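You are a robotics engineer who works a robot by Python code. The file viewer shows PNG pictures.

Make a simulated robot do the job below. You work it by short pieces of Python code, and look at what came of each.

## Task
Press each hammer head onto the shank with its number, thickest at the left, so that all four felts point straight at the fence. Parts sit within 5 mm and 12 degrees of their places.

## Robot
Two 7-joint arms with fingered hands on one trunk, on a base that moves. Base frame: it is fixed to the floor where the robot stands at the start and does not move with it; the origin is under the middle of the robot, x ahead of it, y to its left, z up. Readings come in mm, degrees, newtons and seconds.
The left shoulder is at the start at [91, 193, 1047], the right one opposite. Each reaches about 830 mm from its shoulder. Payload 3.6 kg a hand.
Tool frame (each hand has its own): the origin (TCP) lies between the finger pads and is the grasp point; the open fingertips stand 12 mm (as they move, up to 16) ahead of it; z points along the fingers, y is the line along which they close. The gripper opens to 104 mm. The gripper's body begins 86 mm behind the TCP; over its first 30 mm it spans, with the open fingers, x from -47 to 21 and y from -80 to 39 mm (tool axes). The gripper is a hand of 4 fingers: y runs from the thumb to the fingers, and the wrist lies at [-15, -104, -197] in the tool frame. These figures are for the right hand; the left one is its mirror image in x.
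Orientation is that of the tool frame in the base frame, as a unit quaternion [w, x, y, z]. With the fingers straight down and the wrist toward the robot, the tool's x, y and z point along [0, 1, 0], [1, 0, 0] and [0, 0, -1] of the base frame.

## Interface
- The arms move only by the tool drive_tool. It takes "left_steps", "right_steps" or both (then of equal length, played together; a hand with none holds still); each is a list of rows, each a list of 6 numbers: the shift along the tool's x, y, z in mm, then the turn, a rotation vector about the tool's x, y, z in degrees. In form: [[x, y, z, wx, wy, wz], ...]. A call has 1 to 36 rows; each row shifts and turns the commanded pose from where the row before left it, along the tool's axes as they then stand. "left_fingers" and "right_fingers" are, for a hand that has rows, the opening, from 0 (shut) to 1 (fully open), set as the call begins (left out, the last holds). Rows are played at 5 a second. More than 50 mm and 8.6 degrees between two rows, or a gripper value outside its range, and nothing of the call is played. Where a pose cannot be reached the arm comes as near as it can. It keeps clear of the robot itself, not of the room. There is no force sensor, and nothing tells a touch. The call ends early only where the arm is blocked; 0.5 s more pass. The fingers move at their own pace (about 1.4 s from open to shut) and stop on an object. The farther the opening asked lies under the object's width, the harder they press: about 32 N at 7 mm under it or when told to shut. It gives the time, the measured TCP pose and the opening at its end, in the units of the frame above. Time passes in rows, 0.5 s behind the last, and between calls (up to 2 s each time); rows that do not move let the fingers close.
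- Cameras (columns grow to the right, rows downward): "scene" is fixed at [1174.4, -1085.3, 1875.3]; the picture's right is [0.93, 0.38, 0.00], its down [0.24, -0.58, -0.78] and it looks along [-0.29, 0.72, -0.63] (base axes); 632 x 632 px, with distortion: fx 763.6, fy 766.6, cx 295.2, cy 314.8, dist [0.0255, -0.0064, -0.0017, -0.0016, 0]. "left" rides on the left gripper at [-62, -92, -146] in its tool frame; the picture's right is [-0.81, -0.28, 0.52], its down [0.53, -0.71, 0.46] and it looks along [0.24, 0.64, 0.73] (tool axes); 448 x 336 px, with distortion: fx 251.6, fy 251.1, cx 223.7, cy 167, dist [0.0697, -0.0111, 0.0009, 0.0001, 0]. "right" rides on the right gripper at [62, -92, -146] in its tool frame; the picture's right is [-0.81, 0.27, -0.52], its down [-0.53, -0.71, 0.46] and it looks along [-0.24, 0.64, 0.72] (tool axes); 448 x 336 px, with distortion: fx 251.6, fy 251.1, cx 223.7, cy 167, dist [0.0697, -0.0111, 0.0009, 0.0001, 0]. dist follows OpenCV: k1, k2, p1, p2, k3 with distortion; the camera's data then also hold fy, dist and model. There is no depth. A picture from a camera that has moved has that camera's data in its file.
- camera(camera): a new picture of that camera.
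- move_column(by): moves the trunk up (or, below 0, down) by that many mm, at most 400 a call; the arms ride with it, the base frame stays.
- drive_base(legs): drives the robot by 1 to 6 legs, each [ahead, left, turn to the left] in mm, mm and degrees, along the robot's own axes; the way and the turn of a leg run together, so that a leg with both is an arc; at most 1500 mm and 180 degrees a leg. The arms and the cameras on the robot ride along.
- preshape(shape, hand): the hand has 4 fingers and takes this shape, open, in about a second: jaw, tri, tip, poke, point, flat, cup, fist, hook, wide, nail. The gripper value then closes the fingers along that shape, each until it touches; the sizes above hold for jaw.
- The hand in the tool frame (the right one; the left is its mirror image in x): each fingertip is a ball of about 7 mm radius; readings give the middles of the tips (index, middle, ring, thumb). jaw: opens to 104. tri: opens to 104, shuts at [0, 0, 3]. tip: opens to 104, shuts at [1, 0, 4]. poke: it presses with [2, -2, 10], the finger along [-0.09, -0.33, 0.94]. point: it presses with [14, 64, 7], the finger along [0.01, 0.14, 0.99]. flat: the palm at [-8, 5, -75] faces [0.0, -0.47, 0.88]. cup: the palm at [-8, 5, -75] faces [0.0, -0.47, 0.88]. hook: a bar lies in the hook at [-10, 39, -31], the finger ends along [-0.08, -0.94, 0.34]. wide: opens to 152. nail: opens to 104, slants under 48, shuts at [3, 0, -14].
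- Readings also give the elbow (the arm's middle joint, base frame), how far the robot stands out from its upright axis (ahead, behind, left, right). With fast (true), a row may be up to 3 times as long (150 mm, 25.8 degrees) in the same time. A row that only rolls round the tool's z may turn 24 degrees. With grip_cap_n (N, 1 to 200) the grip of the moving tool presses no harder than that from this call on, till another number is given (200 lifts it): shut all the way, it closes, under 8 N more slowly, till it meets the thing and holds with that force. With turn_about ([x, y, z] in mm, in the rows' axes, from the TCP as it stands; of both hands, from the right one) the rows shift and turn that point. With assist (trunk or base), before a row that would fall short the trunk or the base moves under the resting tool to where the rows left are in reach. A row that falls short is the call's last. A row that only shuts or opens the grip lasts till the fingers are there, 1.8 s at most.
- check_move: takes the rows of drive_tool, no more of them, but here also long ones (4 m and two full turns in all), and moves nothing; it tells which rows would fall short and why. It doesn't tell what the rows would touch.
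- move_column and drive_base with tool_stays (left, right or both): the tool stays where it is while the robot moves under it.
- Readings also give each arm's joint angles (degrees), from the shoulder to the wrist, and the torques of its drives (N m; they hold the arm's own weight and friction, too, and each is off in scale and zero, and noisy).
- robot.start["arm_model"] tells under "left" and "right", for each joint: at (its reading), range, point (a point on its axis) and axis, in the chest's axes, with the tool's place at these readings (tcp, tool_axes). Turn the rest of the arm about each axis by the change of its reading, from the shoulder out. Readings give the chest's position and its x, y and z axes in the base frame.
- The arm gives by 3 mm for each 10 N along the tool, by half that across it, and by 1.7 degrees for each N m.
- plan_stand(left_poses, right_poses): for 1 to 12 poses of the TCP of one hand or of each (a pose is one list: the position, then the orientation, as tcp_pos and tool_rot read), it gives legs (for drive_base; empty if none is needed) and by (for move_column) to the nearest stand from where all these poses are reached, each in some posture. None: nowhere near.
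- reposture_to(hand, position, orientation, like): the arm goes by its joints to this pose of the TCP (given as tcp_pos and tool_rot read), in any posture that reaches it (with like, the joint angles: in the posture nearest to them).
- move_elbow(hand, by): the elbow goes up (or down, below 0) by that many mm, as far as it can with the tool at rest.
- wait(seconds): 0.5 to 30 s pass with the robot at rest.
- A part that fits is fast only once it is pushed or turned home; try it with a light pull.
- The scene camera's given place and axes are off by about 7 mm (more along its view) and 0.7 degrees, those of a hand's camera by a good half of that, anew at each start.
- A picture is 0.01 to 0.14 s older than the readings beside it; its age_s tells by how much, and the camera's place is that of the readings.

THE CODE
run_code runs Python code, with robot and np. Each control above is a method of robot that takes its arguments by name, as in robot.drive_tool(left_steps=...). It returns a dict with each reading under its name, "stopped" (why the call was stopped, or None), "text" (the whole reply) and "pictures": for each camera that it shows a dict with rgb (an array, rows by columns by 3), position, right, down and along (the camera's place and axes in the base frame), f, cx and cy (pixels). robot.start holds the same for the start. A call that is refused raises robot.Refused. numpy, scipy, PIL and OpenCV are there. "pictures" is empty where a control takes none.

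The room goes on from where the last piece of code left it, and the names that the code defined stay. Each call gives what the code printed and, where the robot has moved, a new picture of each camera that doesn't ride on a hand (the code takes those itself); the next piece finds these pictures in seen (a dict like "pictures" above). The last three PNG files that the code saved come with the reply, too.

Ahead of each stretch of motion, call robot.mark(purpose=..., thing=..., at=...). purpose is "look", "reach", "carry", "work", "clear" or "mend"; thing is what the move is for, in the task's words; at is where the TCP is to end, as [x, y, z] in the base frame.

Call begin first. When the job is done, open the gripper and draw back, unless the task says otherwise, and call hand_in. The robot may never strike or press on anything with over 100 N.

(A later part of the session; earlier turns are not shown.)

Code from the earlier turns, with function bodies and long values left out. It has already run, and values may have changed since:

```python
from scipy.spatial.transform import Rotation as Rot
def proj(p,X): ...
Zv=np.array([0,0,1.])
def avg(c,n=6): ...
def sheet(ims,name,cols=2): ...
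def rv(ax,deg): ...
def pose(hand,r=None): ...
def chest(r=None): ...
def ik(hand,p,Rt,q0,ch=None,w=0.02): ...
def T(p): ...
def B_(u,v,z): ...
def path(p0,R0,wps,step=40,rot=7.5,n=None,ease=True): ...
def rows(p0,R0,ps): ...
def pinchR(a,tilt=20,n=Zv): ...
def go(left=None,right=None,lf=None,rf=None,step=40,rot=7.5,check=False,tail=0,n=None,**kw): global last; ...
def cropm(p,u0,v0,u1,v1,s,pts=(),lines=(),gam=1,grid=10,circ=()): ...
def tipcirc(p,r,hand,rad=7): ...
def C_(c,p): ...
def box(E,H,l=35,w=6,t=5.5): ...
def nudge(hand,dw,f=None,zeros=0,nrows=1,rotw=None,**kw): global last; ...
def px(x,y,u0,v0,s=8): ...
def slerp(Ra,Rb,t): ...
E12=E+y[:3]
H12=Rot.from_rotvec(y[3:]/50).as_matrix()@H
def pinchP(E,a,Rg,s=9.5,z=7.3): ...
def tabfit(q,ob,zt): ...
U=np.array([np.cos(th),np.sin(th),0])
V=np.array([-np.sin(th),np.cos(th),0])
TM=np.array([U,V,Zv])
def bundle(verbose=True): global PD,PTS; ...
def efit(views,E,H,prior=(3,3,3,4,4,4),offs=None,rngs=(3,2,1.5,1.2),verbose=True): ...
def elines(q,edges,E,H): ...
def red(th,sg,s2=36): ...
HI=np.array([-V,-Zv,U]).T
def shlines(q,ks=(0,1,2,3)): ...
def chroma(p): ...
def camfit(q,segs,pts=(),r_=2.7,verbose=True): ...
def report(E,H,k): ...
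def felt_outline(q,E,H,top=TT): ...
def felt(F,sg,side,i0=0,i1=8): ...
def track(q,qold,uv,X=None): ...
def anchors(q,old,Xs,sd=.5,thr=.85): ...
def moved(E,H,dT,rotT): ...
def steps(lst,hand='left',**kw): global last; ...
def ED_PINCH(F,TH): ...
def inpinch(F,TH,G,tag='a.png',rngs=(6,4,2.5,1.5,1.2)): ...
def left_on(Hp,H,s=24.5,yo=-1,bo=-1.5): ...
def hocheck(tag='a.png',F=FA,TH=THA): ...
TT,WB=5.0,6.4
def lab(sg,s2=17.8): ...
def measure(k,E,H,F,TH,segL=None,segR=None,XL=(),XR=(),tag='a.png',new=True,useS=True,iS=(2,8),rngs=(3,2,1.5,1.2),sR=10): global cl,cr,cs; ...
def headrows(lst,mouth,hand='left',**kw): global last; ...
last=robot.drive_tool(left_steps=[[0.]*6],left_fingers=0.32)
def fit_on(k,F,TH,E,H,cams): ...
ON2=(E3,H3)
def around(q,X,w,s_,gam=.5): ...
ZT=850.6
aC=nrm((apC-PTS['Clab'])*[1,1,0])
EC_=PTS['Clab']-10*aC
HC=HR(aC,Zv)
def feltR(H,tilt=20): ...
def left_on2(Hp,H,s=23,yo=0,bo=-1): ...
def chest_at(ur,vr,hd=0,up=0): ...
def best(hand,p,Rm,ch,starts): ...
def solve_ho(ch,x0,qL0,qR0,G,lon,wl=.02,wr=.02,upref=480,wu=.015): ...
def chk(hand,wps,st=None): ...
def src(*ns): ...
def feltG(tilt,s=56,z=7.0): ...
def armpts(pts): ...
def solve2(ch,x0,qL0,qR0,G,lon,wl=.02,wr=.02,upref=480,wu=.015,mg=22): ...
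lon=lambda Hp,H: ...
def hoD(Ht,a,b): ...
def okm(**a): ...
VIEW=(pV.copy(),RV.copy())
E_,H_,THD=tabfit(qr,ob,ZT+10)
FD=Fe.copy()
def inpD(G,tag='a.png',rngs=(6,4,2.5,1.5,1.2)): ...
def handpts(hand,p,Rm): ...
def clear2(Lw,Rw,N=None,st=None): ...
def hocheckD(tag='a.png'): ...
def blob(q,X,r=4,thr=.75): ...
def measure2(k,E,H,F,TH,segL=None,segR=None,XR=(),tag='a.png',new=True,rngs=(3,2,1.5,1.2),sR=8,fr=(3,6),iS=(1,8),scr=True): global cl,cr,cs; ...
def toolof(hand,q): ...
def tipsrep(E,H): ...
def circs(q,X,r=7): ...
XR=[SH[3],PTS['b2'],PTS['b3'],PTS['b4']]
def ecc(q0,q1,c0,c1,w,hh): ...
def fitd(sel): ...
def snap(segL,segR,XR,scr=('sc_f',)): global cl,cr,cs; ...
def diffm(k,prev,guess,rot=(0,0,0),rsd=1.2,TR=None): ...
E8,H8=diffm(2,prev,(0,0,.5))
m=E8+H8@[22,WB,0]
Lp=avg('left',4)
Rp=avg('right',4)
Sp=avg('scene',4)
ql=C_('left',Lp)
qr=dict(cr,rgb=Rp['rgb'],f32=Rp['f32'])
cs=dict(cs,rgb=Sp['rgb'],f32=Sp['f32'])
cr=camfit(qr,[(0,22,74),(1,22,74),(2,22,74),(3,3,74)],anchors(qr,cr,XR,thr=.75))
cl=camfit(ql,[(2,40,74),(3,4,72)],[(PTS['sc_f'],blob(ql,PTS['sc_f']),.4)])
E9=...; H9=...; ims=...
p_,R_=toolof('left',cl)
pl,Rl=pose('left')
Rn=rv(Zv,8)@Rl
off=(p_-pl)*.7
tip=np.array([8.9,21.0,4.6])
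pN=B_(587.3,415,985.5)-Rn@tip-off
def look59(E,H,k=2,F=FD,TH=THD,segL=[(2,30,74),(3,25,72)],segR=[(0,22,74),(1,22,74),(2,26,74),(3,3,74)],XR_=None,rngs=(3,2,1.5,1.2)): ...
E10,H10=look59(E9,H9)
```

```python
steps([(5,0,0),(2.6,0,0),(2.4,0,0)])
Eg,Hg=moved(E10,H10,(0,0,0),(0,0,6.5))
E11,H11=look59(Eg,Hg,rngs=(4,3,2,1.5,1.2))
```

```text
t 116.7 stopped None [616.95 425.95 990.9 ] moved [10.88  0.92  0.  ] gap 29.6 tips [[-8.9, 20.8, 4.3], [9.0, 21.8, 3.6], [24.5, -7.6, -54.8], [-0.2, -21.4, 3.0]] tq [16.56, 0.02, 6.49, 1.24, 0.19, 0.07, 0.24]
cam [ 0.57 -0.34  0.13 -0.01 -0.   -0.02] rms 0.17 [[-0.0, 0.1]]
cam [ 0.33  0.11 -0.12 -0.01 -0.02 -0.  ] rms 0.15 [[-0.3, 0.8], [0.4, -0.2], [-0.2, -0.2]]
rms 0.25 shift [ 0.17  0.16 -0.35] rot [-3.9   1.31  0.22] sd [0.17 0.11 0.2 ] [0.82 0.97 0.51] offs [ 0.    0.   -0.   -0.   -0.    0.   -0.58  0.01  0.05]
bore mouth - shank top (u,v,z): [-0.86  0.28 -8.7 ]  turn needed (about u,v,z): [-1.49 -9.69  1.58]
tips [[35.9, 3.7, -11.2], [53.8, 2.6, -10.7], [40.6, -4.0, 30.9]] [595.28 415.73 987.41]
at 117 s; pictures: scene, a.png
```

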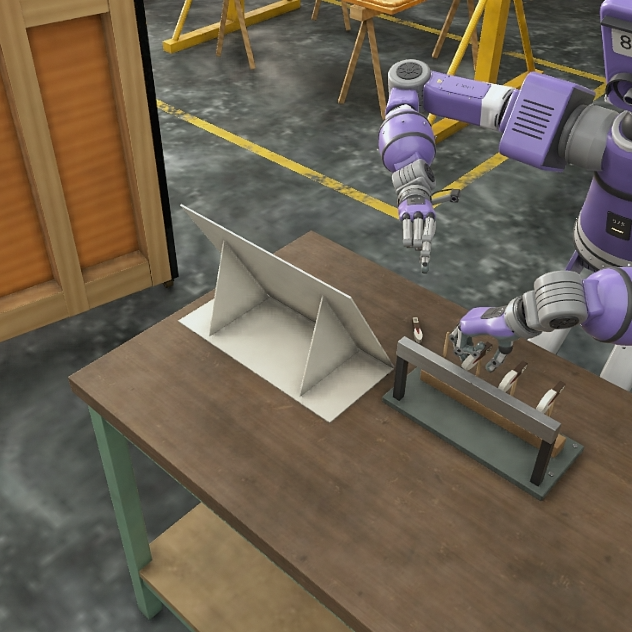

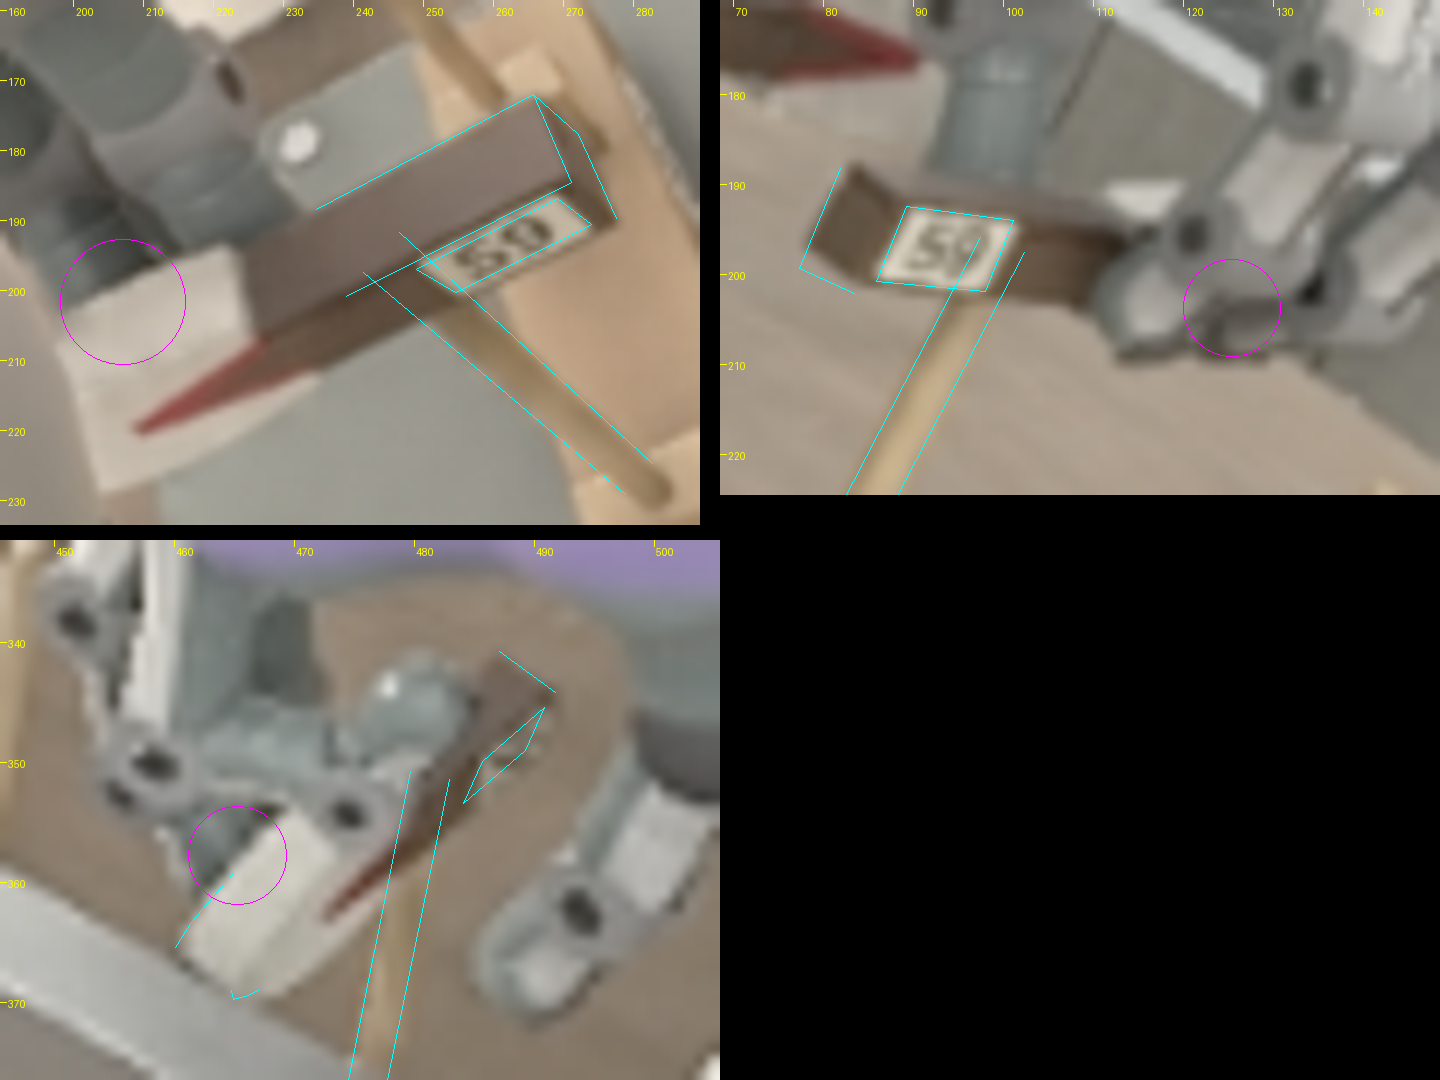

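```python
def fitroll(E,H,rolls=(0,5,10)):
    EL=lab(1)+red(THD,1)+[([0,-WB,-TT],[22,-WB,-TT]),([0,-WB,TT],[35,-WB,TT]),([26,WB,TT],[35,WB,TT]),([36,-THD[8],-2],[36,-THD[8],TT]),([36,THD[8],TT],list(np.r_[FD[8],TT]))]+felt(FD,1,1,6,8)
    ES=lab(-1)+[([2,WB,-TT],[16,WB,-TT]),([26,WB,-TT],[33,WB,-TT])]
    EC=red(THD,1,42)[1:]+felt(FD,-1,-1,0,2)+felt(FD,1,1,1,5)
    vs=[(cl,EL),(cr,ES),(cs,EC)]; r0=(TM@np.degrees(Rot.from_matrix(HI@H.T).as_rotvec()))[1]
    for r in rolls:
        c=E+22*H[:,0]; Rw=rv(V,r0+r); E1,H1=c+Rw@(E-c),Rw@H
        E1,H1,of=efit(vs,E1,H1,prior=(1,1,1,8,8,8),offs=[0,0,.5],rngs=(2,1.5,1.2,1.2)); report(E1,H1,2)
    ims=[]
    for (q,ed),o,(w,hh,s_) in zip(vs,of,[(90,65,10),(60,40,12),(45,36,14)]):
        u,v=proj(q,E1+H1@[28 if q is not cs else 42,0,0])[0]; u0,v0=max(0,int(u-w/2)),max(0,int(v-hh/2))
        ims.append(cropm(q,u0,v0,u0+w,v0+hh,s_,lines=elines(q,ed,E1+o,H1),gam=.6))
    sheet(ims,'a.png'); return E1,H1
E11,H11=fitroll(E11,H11,(0,10,5))
```

```text
rms 0.28 shift [-0.3  -0.16  0.51] rot [-2.44  0.85  0.89] sd [0.16 0.18 0.21] [0.87 0.7  0.6 ] offs [ 0.    0.   -0.   -0.   -0.    0.    0.   -0.02 -0.03]
bore mouth - shank top (u,v,z): [ 0.47  0.67 -8.61]  turn needed (about u,v,z): [-2.54 -2.44  2.27]
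rms 0.31 shift [-0.21 -0.28  0.44] rot [6.07 0.3  0.55] sd [0.16 0.16 0.19] [0.75 0.92 0.58] offs [ 0.    0.   -0.   -0.   -0.    0.   -0.03 -0.13 -0.14]
bore mouth - shank top (u,v,z): [ 0.27  0.51 -8.57]  turn needed (about u,v,z): [-1.92 -3.93  2.01]
rms 0.26 shift [-0.46 -0.18  0.48] rot [2.76 1.04 1.63] sd [0.16 0.15 0.18] [0.7  0.65 0.48] offs [-0.    0.   -0.    0.   -0.    0.    0.07 -0.01 -0.02]
bore mouth - shank top (u,v,z): [ 0.49  0.9  -8.63]  turn needed (about u,v,z): [-3.1  -2.23  2.67]
at 117 s; pictures: a.png
```

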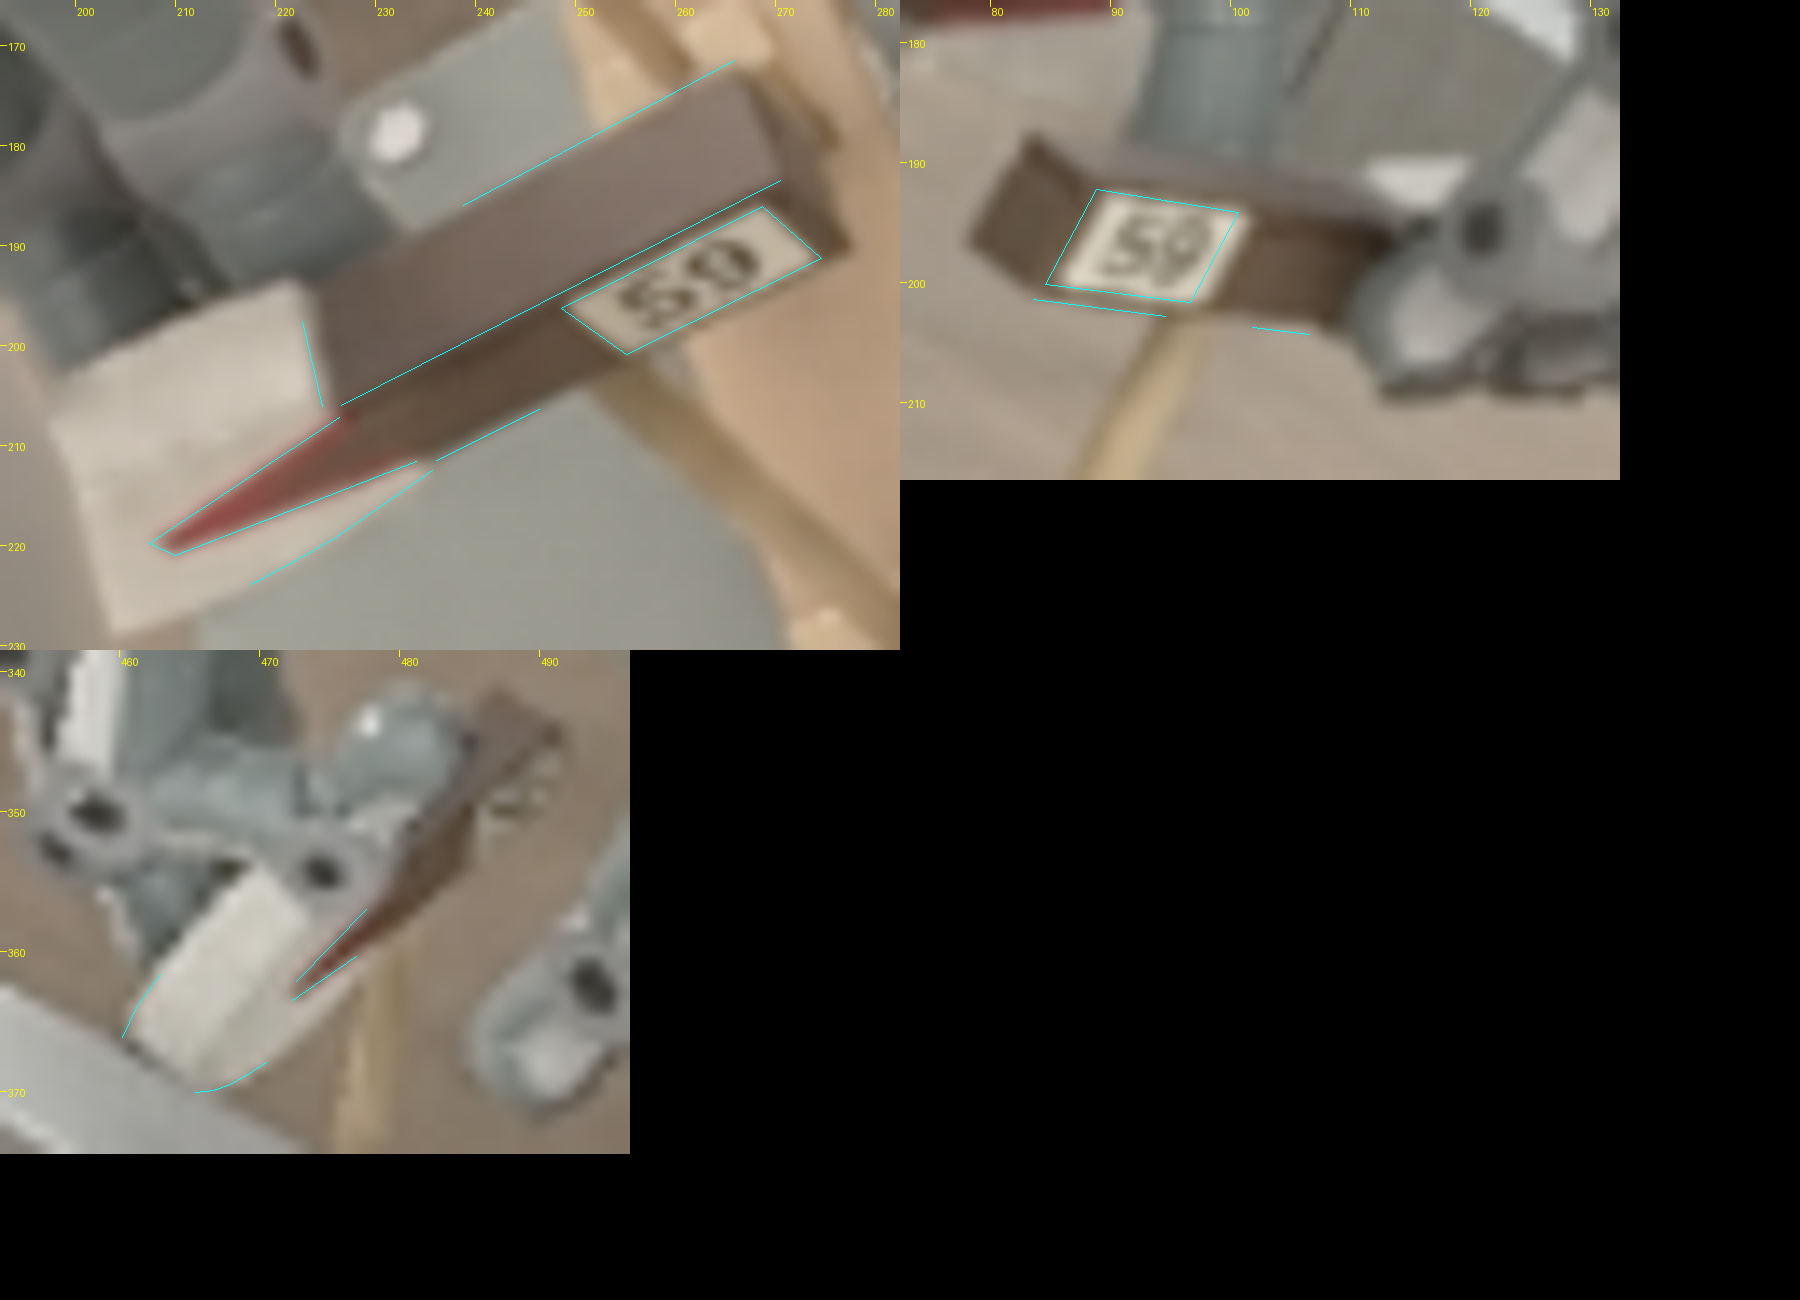

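```python
ON3=(E11,H11); pR0,RR0=pose('right'); ch=chest()
for tilt in(20,10,5):
    RC=pinchR(aC,tilt); gC=pinchP(EC_,aC,RC,s=9.5,z=8.0)
    ps=path(pR0,RR0,[(gC+100*Zv-10*V,slerp(RR0,RC,.75)),(gC+30*Zv,RC)])+[(gC,RC),(gC+28*Zv,RC)]+path(gC+28*Zv,RC,[(gC+100*Zv-10*V,slerp(RR0,RC,.75)),VIEW])
    print(tilt,len(ps),okm(right_steps=rows(pR0,RR0,ps)) if len(ps)<=36 else 'long',best('right',gC,RC,ch,[[-50,125,48,135,30,-80,150]]),best('right',gC+30*Zv,RC,ch,[[-50,125,48,135,30,-80,150]]))
print(TM@aC,T(EC_))
```

```text
20 28 row 6: joint 4 at its end (1 is at the shoulder); short by 15.0 mm and 7.0 degrees [-49 124  42 137  26 -77 152] lim 7 [-44 122  44 140  31 -78 149] lim 4
10 28 row 5: joint 4 at its end (1 is at the shoulder); short by 6.0 mm and 3.0 degrees [-48 130  45 133  39 -81 146] lim 11 [-43 129  47 136  44 -83 143] lim 8
5 28 row 5: joint 4 at its end (1 is at the shoulder); short by 7.0 mm and 4.0 degrees [-47 134  47 131  45 -83 143] lim 13 [-44 131  50 133  49 -85 139] lim 11
[ 0.7  -0.72  0.  ] [383.2 578.4 855.6]
at 117 s; pictures: scene
```

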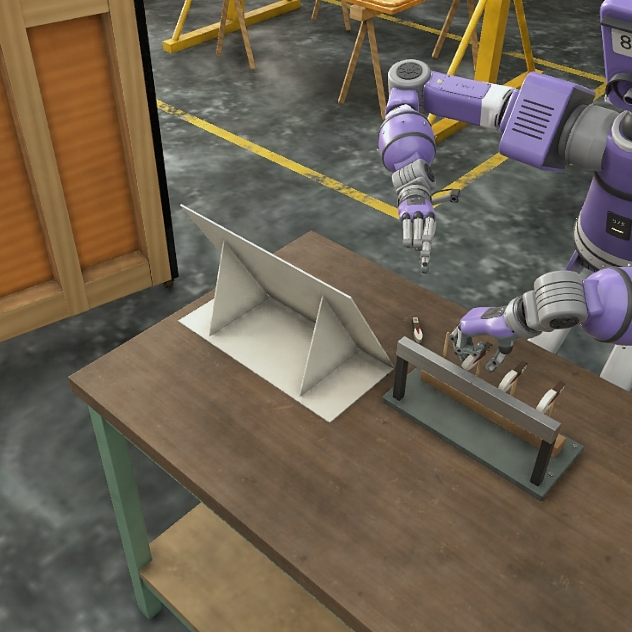

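```python
for tilt in(20,15,10):
  RC=pinchR(aC,tilt); gC=pinchP(EC_,aC,RC,s=9.5,z=8.0)
  for mid,fr in[((400,520,945),.55),((400,535,930),.7),((395,505,950),.7),((410,530,960),.4)]:
    wm=(B_(*mid),slerp(RR0,RC,fr))
    p1=path(pR0,RR0,[wm,(gC+30*Zv,RC)]); ps=p1+[(gC,RC),(gC+25*Zv,RC)]+path(gC+25*Zv,RC,[wm,VIEW])
    q=np.array(last['right_joint angles']); q4=[]
    for p,Rm in p1: q,e=ik('right',p,Rm,q); q4.append(q[3])
    print(tilt,mid,fr,len(ps),okm(right_steps=rows(pR0,RR0,ps)),'max q4 %.0f'%max(q4),q.round())
```

```text
20 (400, 520, 945) 0.55 28 OK max q4 140 [-42. 123.  42. 140.  31. -78. 150.]
20 (400, 535, 930) 0.7 28 OK max q4 140 [-42. 123.  42. 140.  31. -78. 150.]
20 (395, 505, 950) 0.7 28 OK max q4 140 [-39. 125.  38. 140.  32. -76. 152.]
20 (410, 530, 960) 0.4 28 OK max q4 141 [-44. 122.  45. 140.  31. -79. 148.]
15 (400, 520, 945) 0.55 28 OK max q4 138 [-41. 127.  43. 138.  38. -79. 147.]
15 (400, 535, 930) 0.7 28 OK max q4 140 [-41. 127.  42. 138.  38. -79. 148.]
15 (395, 505, 950) 0.7 28 OK max q4 138 [-37. 129.  38. 138.  39. -77. 150.]
15 (410, 530, 960) 0.4 28 OK max q4 141 [-43. 125.  45. 138.  38. -80. 146.]
10 (400, 520, 945) 0.55 28 OK max q4 138 [-40. 131.  43. 136.  45. -80. 145.]
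10 (400, 535, 930) 0.7 28 OK max q4 140 [-39. 131.  43. 136.  45. -80. 145.]
10 (395, 505, 950) 0.7 28 OK max q4 137 [-36. 134.  38. 136.  45. -77. 148.]
10 (410, 530, 960) 0.4 28 OK max q4 141 [-42. 129.  46. 136.  44. -82. 143.]
at 117 s; pictures: scene
```

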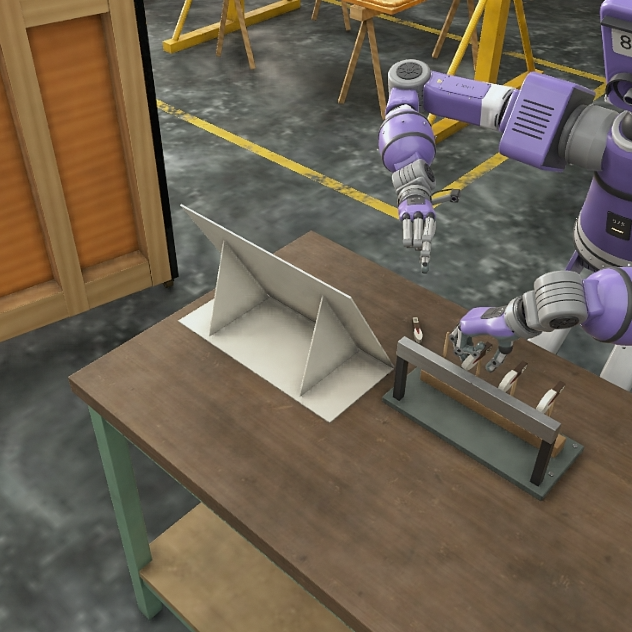

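```python
robot.mark(purpose='clear',thing='hammer head 59',at=[float(x) for x in pose('left')[0]-8*U+22*V+60*Zv])
steps([(-7,0,0),(-1,0,18),(0,8,26),(0,14,16)])
snap([(2,40,74),(3,4,72)],[(0,22,74),(1,22,74),(2,22,74),(3,3,74)],XR)
for i in range(2): E12,H12,ims=fit_on(2,FD,THD,*((E11,H11) if i==0 else (E12,H12)),[('l',cl),('r',cr),('s',cs)])
sheet(ims,'a.png'); ON3=(E12,H12); crV=dict(cr)
```

```text
t 118.0 stopped None [ 609.64  447.45 1051.1 ] moved [-7.31 21.5  60.2 ] gap 28.9 tips [[-8.9, 20.8, 4.3], [9.2, 20.8, 3.9], [24.5, -7.6, -54.8], [-0.2, -21.4, 3.0]] tq [16.74, -1.28, 7.49, 0.05, 0.28, 0.39, 0.15]
cam [ 0.18  0.1   0.44 -0.03 -0.01  0.  ] rms 0.13 [[-0.2, 0.6]]
cam [-0.42 -0.16  0.24  0.   -0.01  0.02] rms 0.16 [[-0.4, -0.0], [0.3, -0.0], [-0.4, 0.3], [0.4, -0.2]]
rms 0.21 shift [ 0.04  0.02 -0.03] rot [-0.36 -0.03 -0.  ] sd [0.11 0.11 0.11] [0.38 0.78 0.26] offs [ 0.    0.   -0.   -0.   -0.    0.    0.1  -0.27 -0.35]
bore mouth - shank top (u,v,z): [-0.3   0.68 -8.65]  turn needed (about u,v,z): [-2.48 -2.96  1.52]
rms 0.19 shift [-0.11 -0.03  0.03] rot [0.08 0.11 0.07] sd [0.11 0.11 0.11] [0.37 0.8  0.26] offs [ 0.    0.   -0.   -0.   -0.    0.    0.11 -0.3  -0.42]
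bore mouth - shank top (u,v,z): [-0.18  0.77 -8.6 ]  turn needed (about u,v,z): [-2.5  -2.37  1.59]
at 118 s; pictures: scene, a.png
```

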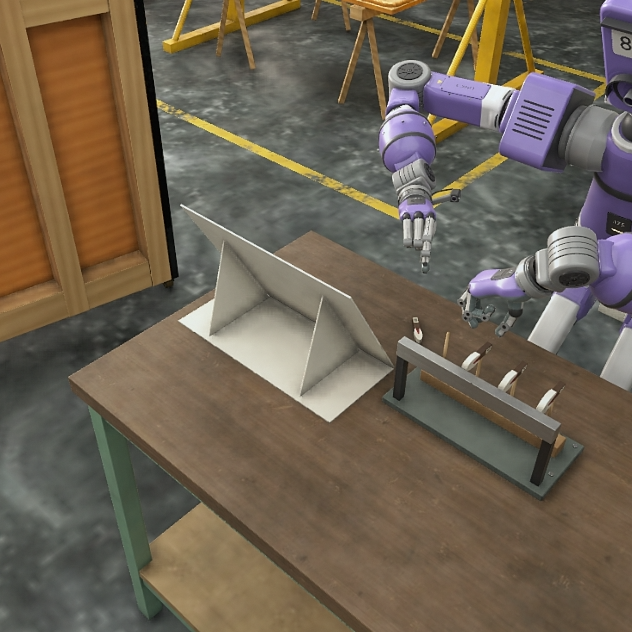

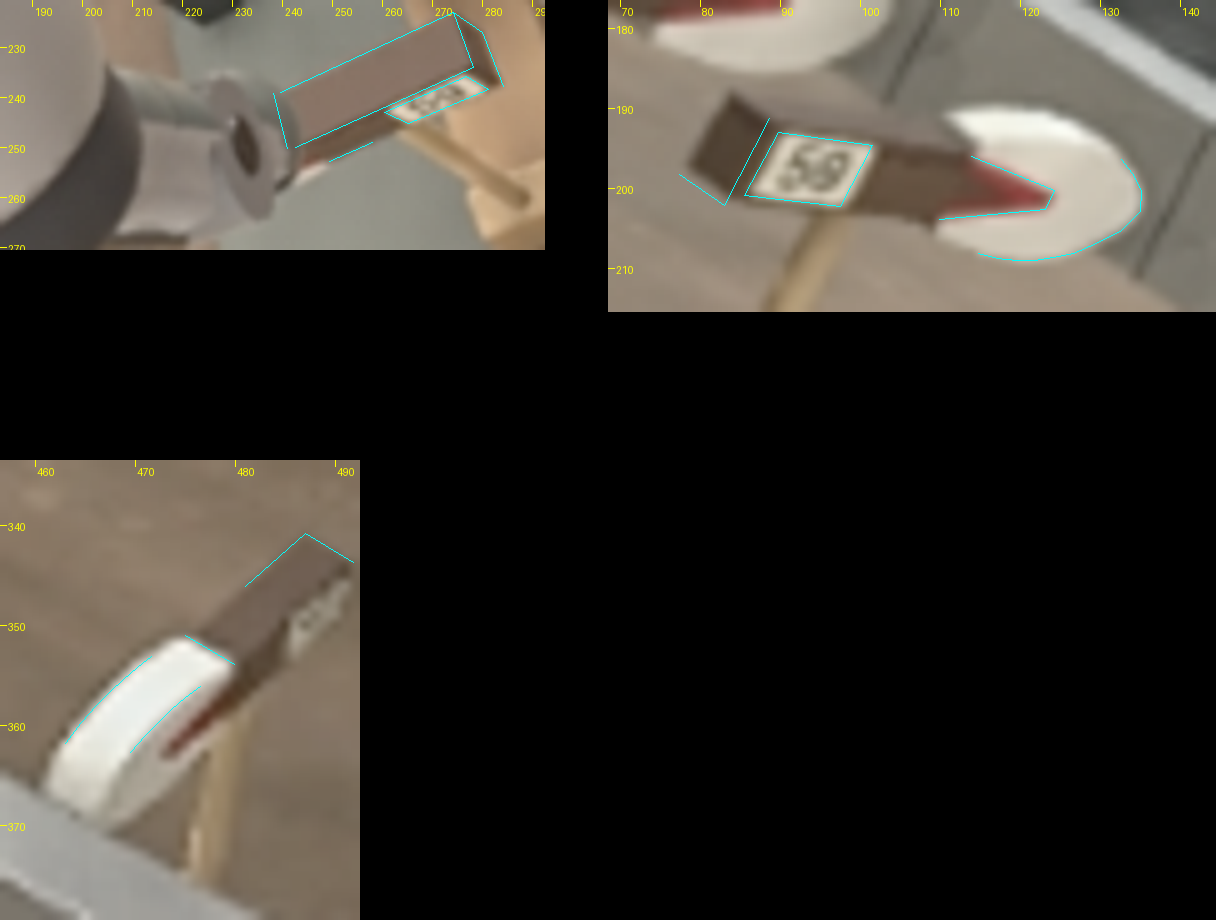

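```python
pR0,RR0=pose('right'); RC=pinchR(aC,20); gC=pinchP(EC_,aC,RC,s=9.5,z=8.0)
wmC=(B_(400,520,945),slerp(RR0,RC,.55)); wp=[wmC,(gC+30*Zv,RC)]
c=go(right=wp,check=True)
if c['text'].startswith('every'):
    robot.mark(purpose='reach',thing='hammer head 88',at=[float(x) for x in gC])
    go(right=wp,tail=1)
    Rp=avg('right',4); qr=C_('right',Rp)
    u,v=proj(qr,EC_+38*HC[:,0])[0]; u0,v0=int(u-60),int(v-45); print(u0,v0)
    cropm(Rp,u0,v0,u0+120,v0+90,10,lines=[proj(qr,l) for l in box(EC_,HC,36,6.4,5)],gam=.7).save('a.png')
```

```text
13 rows: every row is in reach
right fingertips at the last pose, as now bent (base frame): [[916.0, 124.0, 888.0], [933.0, 159.0, 933.0], [928.0, 177.0, 936.0], [963.0, 145.0, 889.0]]
t 121.2 rows 13 stopped None
right [939.  136.5 893.6] err [0.02 1.32 1.69] [ 0.2   0.02 -0.1 ] gap 36.8 q [-42.2, 122.3, 42.7, 139.8, 32.0, -78.0, 149.1] tips [[-0.5, 24.9, 3.8], [-8.6, -4.2, -47.2], [-24.7, -7.2, -56.2], [-0.6, -25.9, 2.8]]
123 180
at 121 s; pictures: scene, a.png
```

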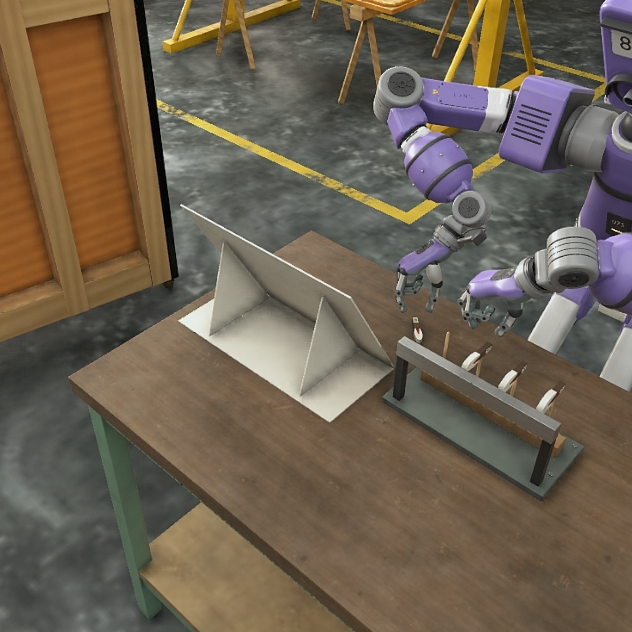

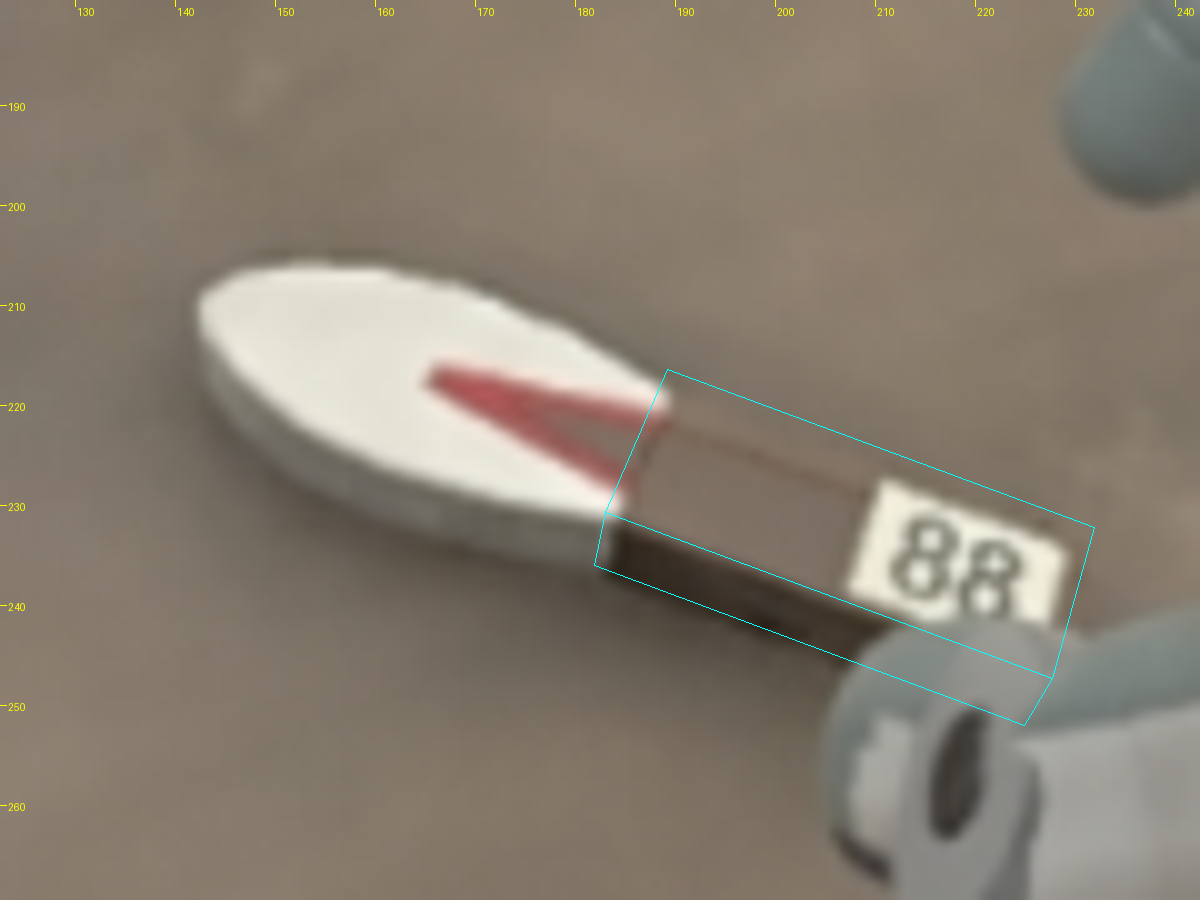

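```python
ob={k:px(*v,123,180,10) for k,v in dict(l1=(881,478),l2=(1071,547),l3=(1038,665),l4=(845,593),ra1=(432,362),ra2=(422,388),fb1=(673,391),fb2=(617,516),rb1=(664,414),rb2=(626,494)).items()}
E_,H_,THC=tabfit(qr,ob,ZT+10); print('\nTHC',THC)
FC=felt_outline(qr,E_,H_); print(FC.round(1).tolist())
print('new',T(E_),TM@H_[:,0],'old',T(EC_),TM@HC[:,0])
sheet([cropm(Rp,133,195,238,260,9,lines=elines(qr,lab(1)+red(THC,1)+felt(FC,1,1)+felt(FC,1,-1),E_,H_),gam=.7),cropm(Rp,180,222,216,250,20,gam=.3,pts=proj(qr,[E_+H_@[22,WB,0]]))],'a.png')
```

```text
l1 [17.99 -4.9   5.  ]; l2 [ 2.17 -5.    5.  ]; l3 [2.14 4.96 5.  ]; l4 [17.7   4.94  5.  ]; ra1 [53.81 -1.14  5.  ]; ra2 [53.6   1.14  5.  ]; fb1 [35.7  -5.76  5.  ]; fb2 [35.92  5.44  5.  ]; rb1 [35.65 -3.67  5.  ]; rb2 [35.94  3.56  5.  ]; 
THC [ 5.    6.4   2.1  17.8   4.8  53.7   1.14 35.81  5.6   3.61]
[[71.8, 0.0], [69.8, 2.9], [66.4, 4.9], [63.2, 6.0], [60.6, 7.0], [57.9, 7.2], [55.3, 7.7], [52.4, 7.7], [49.3, 7.4]]
new [383.24 579.6  855.6 ] [ 0.7  -0.71  0.  ] old [383.2 578.4 855.6] [ 0.7  -0.72  0.  ]
at 121 s; pictures: a.png
```

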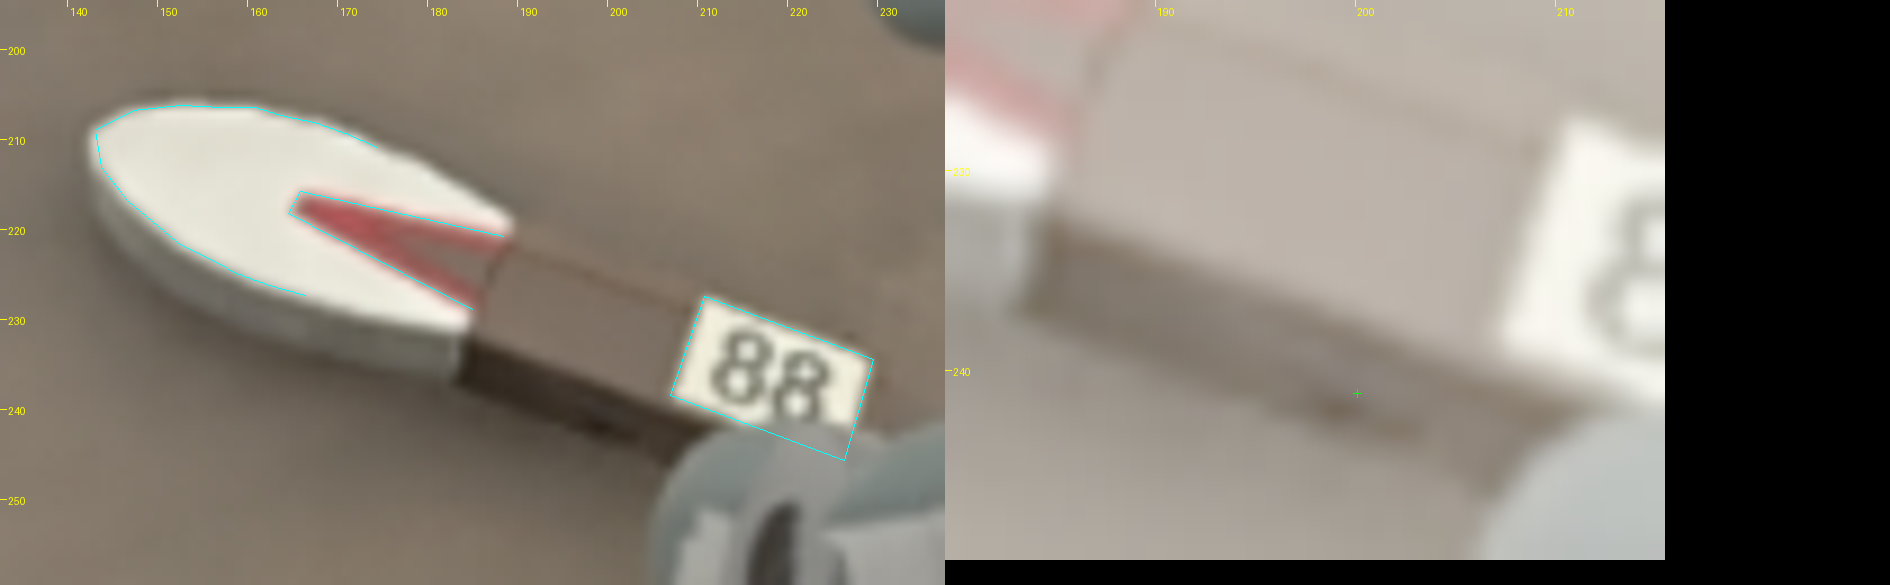

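```python
EC_,HC=E_,H_; aC=HC[:,0]; RC=pinchR(aC,20); gC=pinchP(EC_,aC,RC,s=9.5,z=7.4)
pt,Rt=toolof('right',qr); pr,Rr=pose('right'); print('picture TCP - reading',pt-pr)
robot.mark(purpose='reach',thing='hammer head 88',at=[float(x) for x in gC])
go(right=[(gC+(pr-pt),RC)],n=2,tail=1)
Rp=avg('right',3); qr=C_('right',Rp); edC=red(THC,1)+felt(FC,1,1,0,8)+felt(FC,1,-1,0,8)+lab(1)
E2,H2,_=efit([(qr,edC)],EC_,HC,prior=(2,2,1.5,1,1,2)); pt,Rt=toolof('right',qr)
print('tips',((pt+np.array(last['right_fingertips'])[[0,3]]@Rt.T-E2)@H2).round(1))
cropm(Rp,115,165,255,270,8,lines=elines(qr,edC,E2,H2),circ=tipcirc(qr,last,'right'),gam=.7).save('a.png')
```

```text
picture TCP - reading [ 0.65 -0.49 -2.01]
t 122.1 rows 2 stopped None
right [940.2 136.1 862.2] err [ 1.4  -0.68 -1.12] [-0.25 -0.22 -0.09] gap 37.2 q [-47.7, 124.2, 41.5, 137.1, 26.2, -76.8, 152.9] tips [[-0.5, 24.9, 3.8], [-8.6, -4.2, -47.2], [-24.7, -7.2, -56.2], [-0.6, -25.9, 2.8]]
rms 0.14 shift [0.26 0.34 0.62] rot [-0.69 -0.66  0.35] sd [0.51 0.31 0.94] [1.27 0.95 0.72] offs [ 0. -0.  0.]
tips [[  9.5 -24.8   2. ]
 [  9.5  26.    3.7]]
at 122 s; pictures: scene, a.png
```

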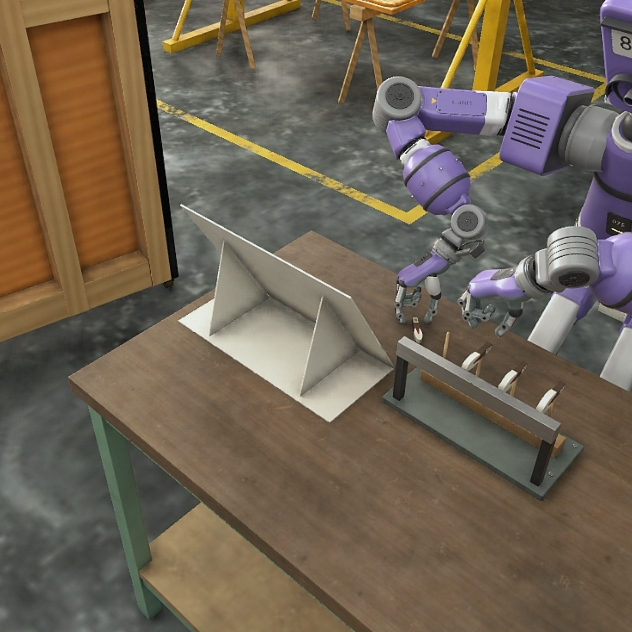

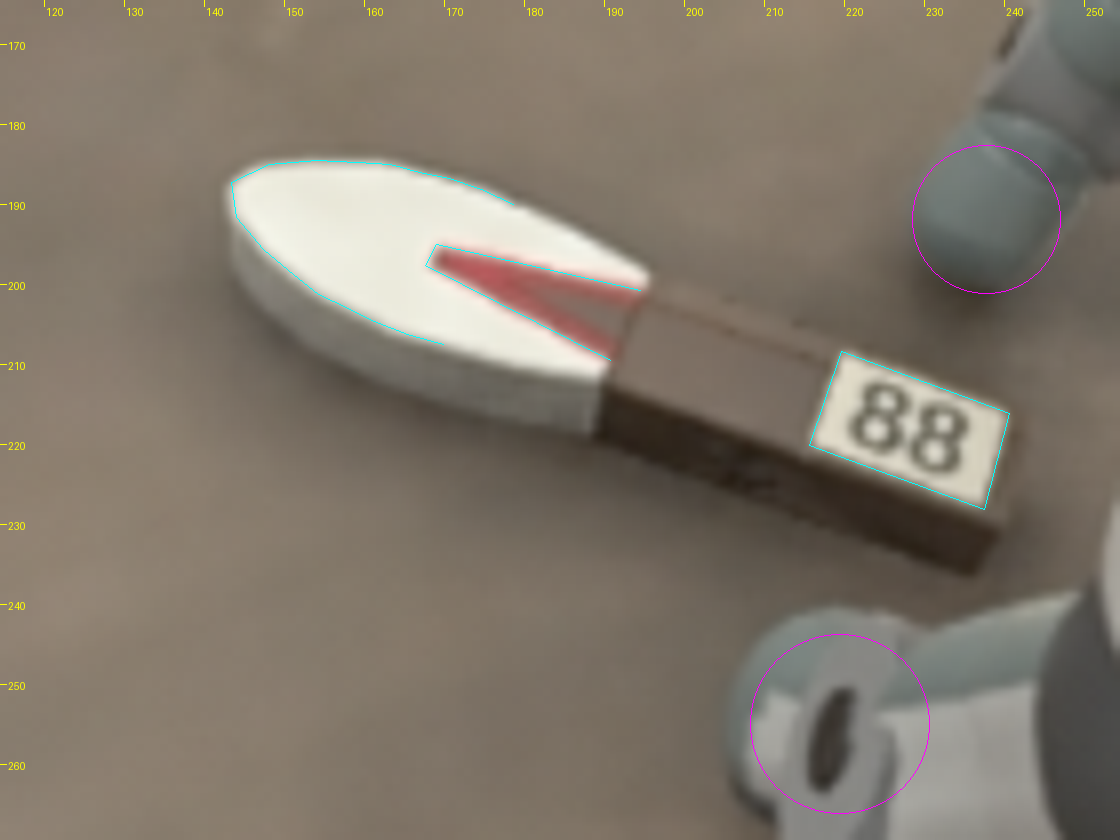

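```python
nudge('right',[0,0,0],f=0,zeros=3,grip_cap_n=15)
GR=(Rt.T@(E2-pt),Rt.T@H2)
robot.mark(purpose='carry',thing='hammer head 88',at=[float(x) for x in VIEW[0]])
steps([(0,0,6),(0,-2,9),(1,-6,12)],hand='right')
def inpC(G,rngs=(6,4,2.5,1.5,1.2)):
    Rp=avg('right',3); q=C_('right',Rp); pr,Rr=toolof('right',q); ed=ED_PINCH(FC,THC)
    E,H,_=efit([(q,ed)],pr+Rr@G[0],Rr@G[1],prior=(1.5,1.5,1.5,4,4,4),rngs=rngs)
    print('right tips',((pr+np.array(last['right_fingertips'])[[0,3]]@Rr.T-E)@H).round(1))
    cropm(Rp,115,165,255,265,8,lines=elines(q,ed,E,H),gam=.7).save('a.png')
    return (Rr.T@(E-pr),Rr.T@H),E,H
GR,E2,H2=inpC(GR); print(GR)
```

```text
t 123.4 stopped None right [940.3, 135.3, 862.4] gap 11.5 tips [[1.1, 10.8, 3.9], [-8.6, -4.2, -47.2], [-24.7, -7.2, -56.2], [1.4, -16.5, 2.5]] tq [9.8, 1.73, 3.08, -0.79, -0.37, -0.77, -0.07]
t 124.6 stopped None [391.39 565.22 888.1 ] moved [ 2.15 -7.63 25.7 ] gap 6.8 tips [[1.2, 7.3, 4.2], [-7.6, -2.9, -55.1], [-24.7, -5.9, -63.1], [0.9, -14.3, 3.2]] tq [11.63, 1.77, 4.76, 0.02, -0.7, -0.52, 0.02]
rms 0.26 shift [-0.81 -2.63  1.12] rot [1.84 4.32 3.63] sd [0.93 0.6  1.92] [4.39 2.27 2.25] offs [-0. -0.  0.]
right tips [[11.9 -4.   0.7]
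 [12.7 17.6  1.2]]
(array([-10.14,   4.2 ,  -0.11]), array([[ 0.91, -0.06,  0.41],
       [-0.07, -1.  ,  0.01],
       [ 0.4 , -0.04, -0.91]]))
at 125 s; pictures: scene, a.png
```

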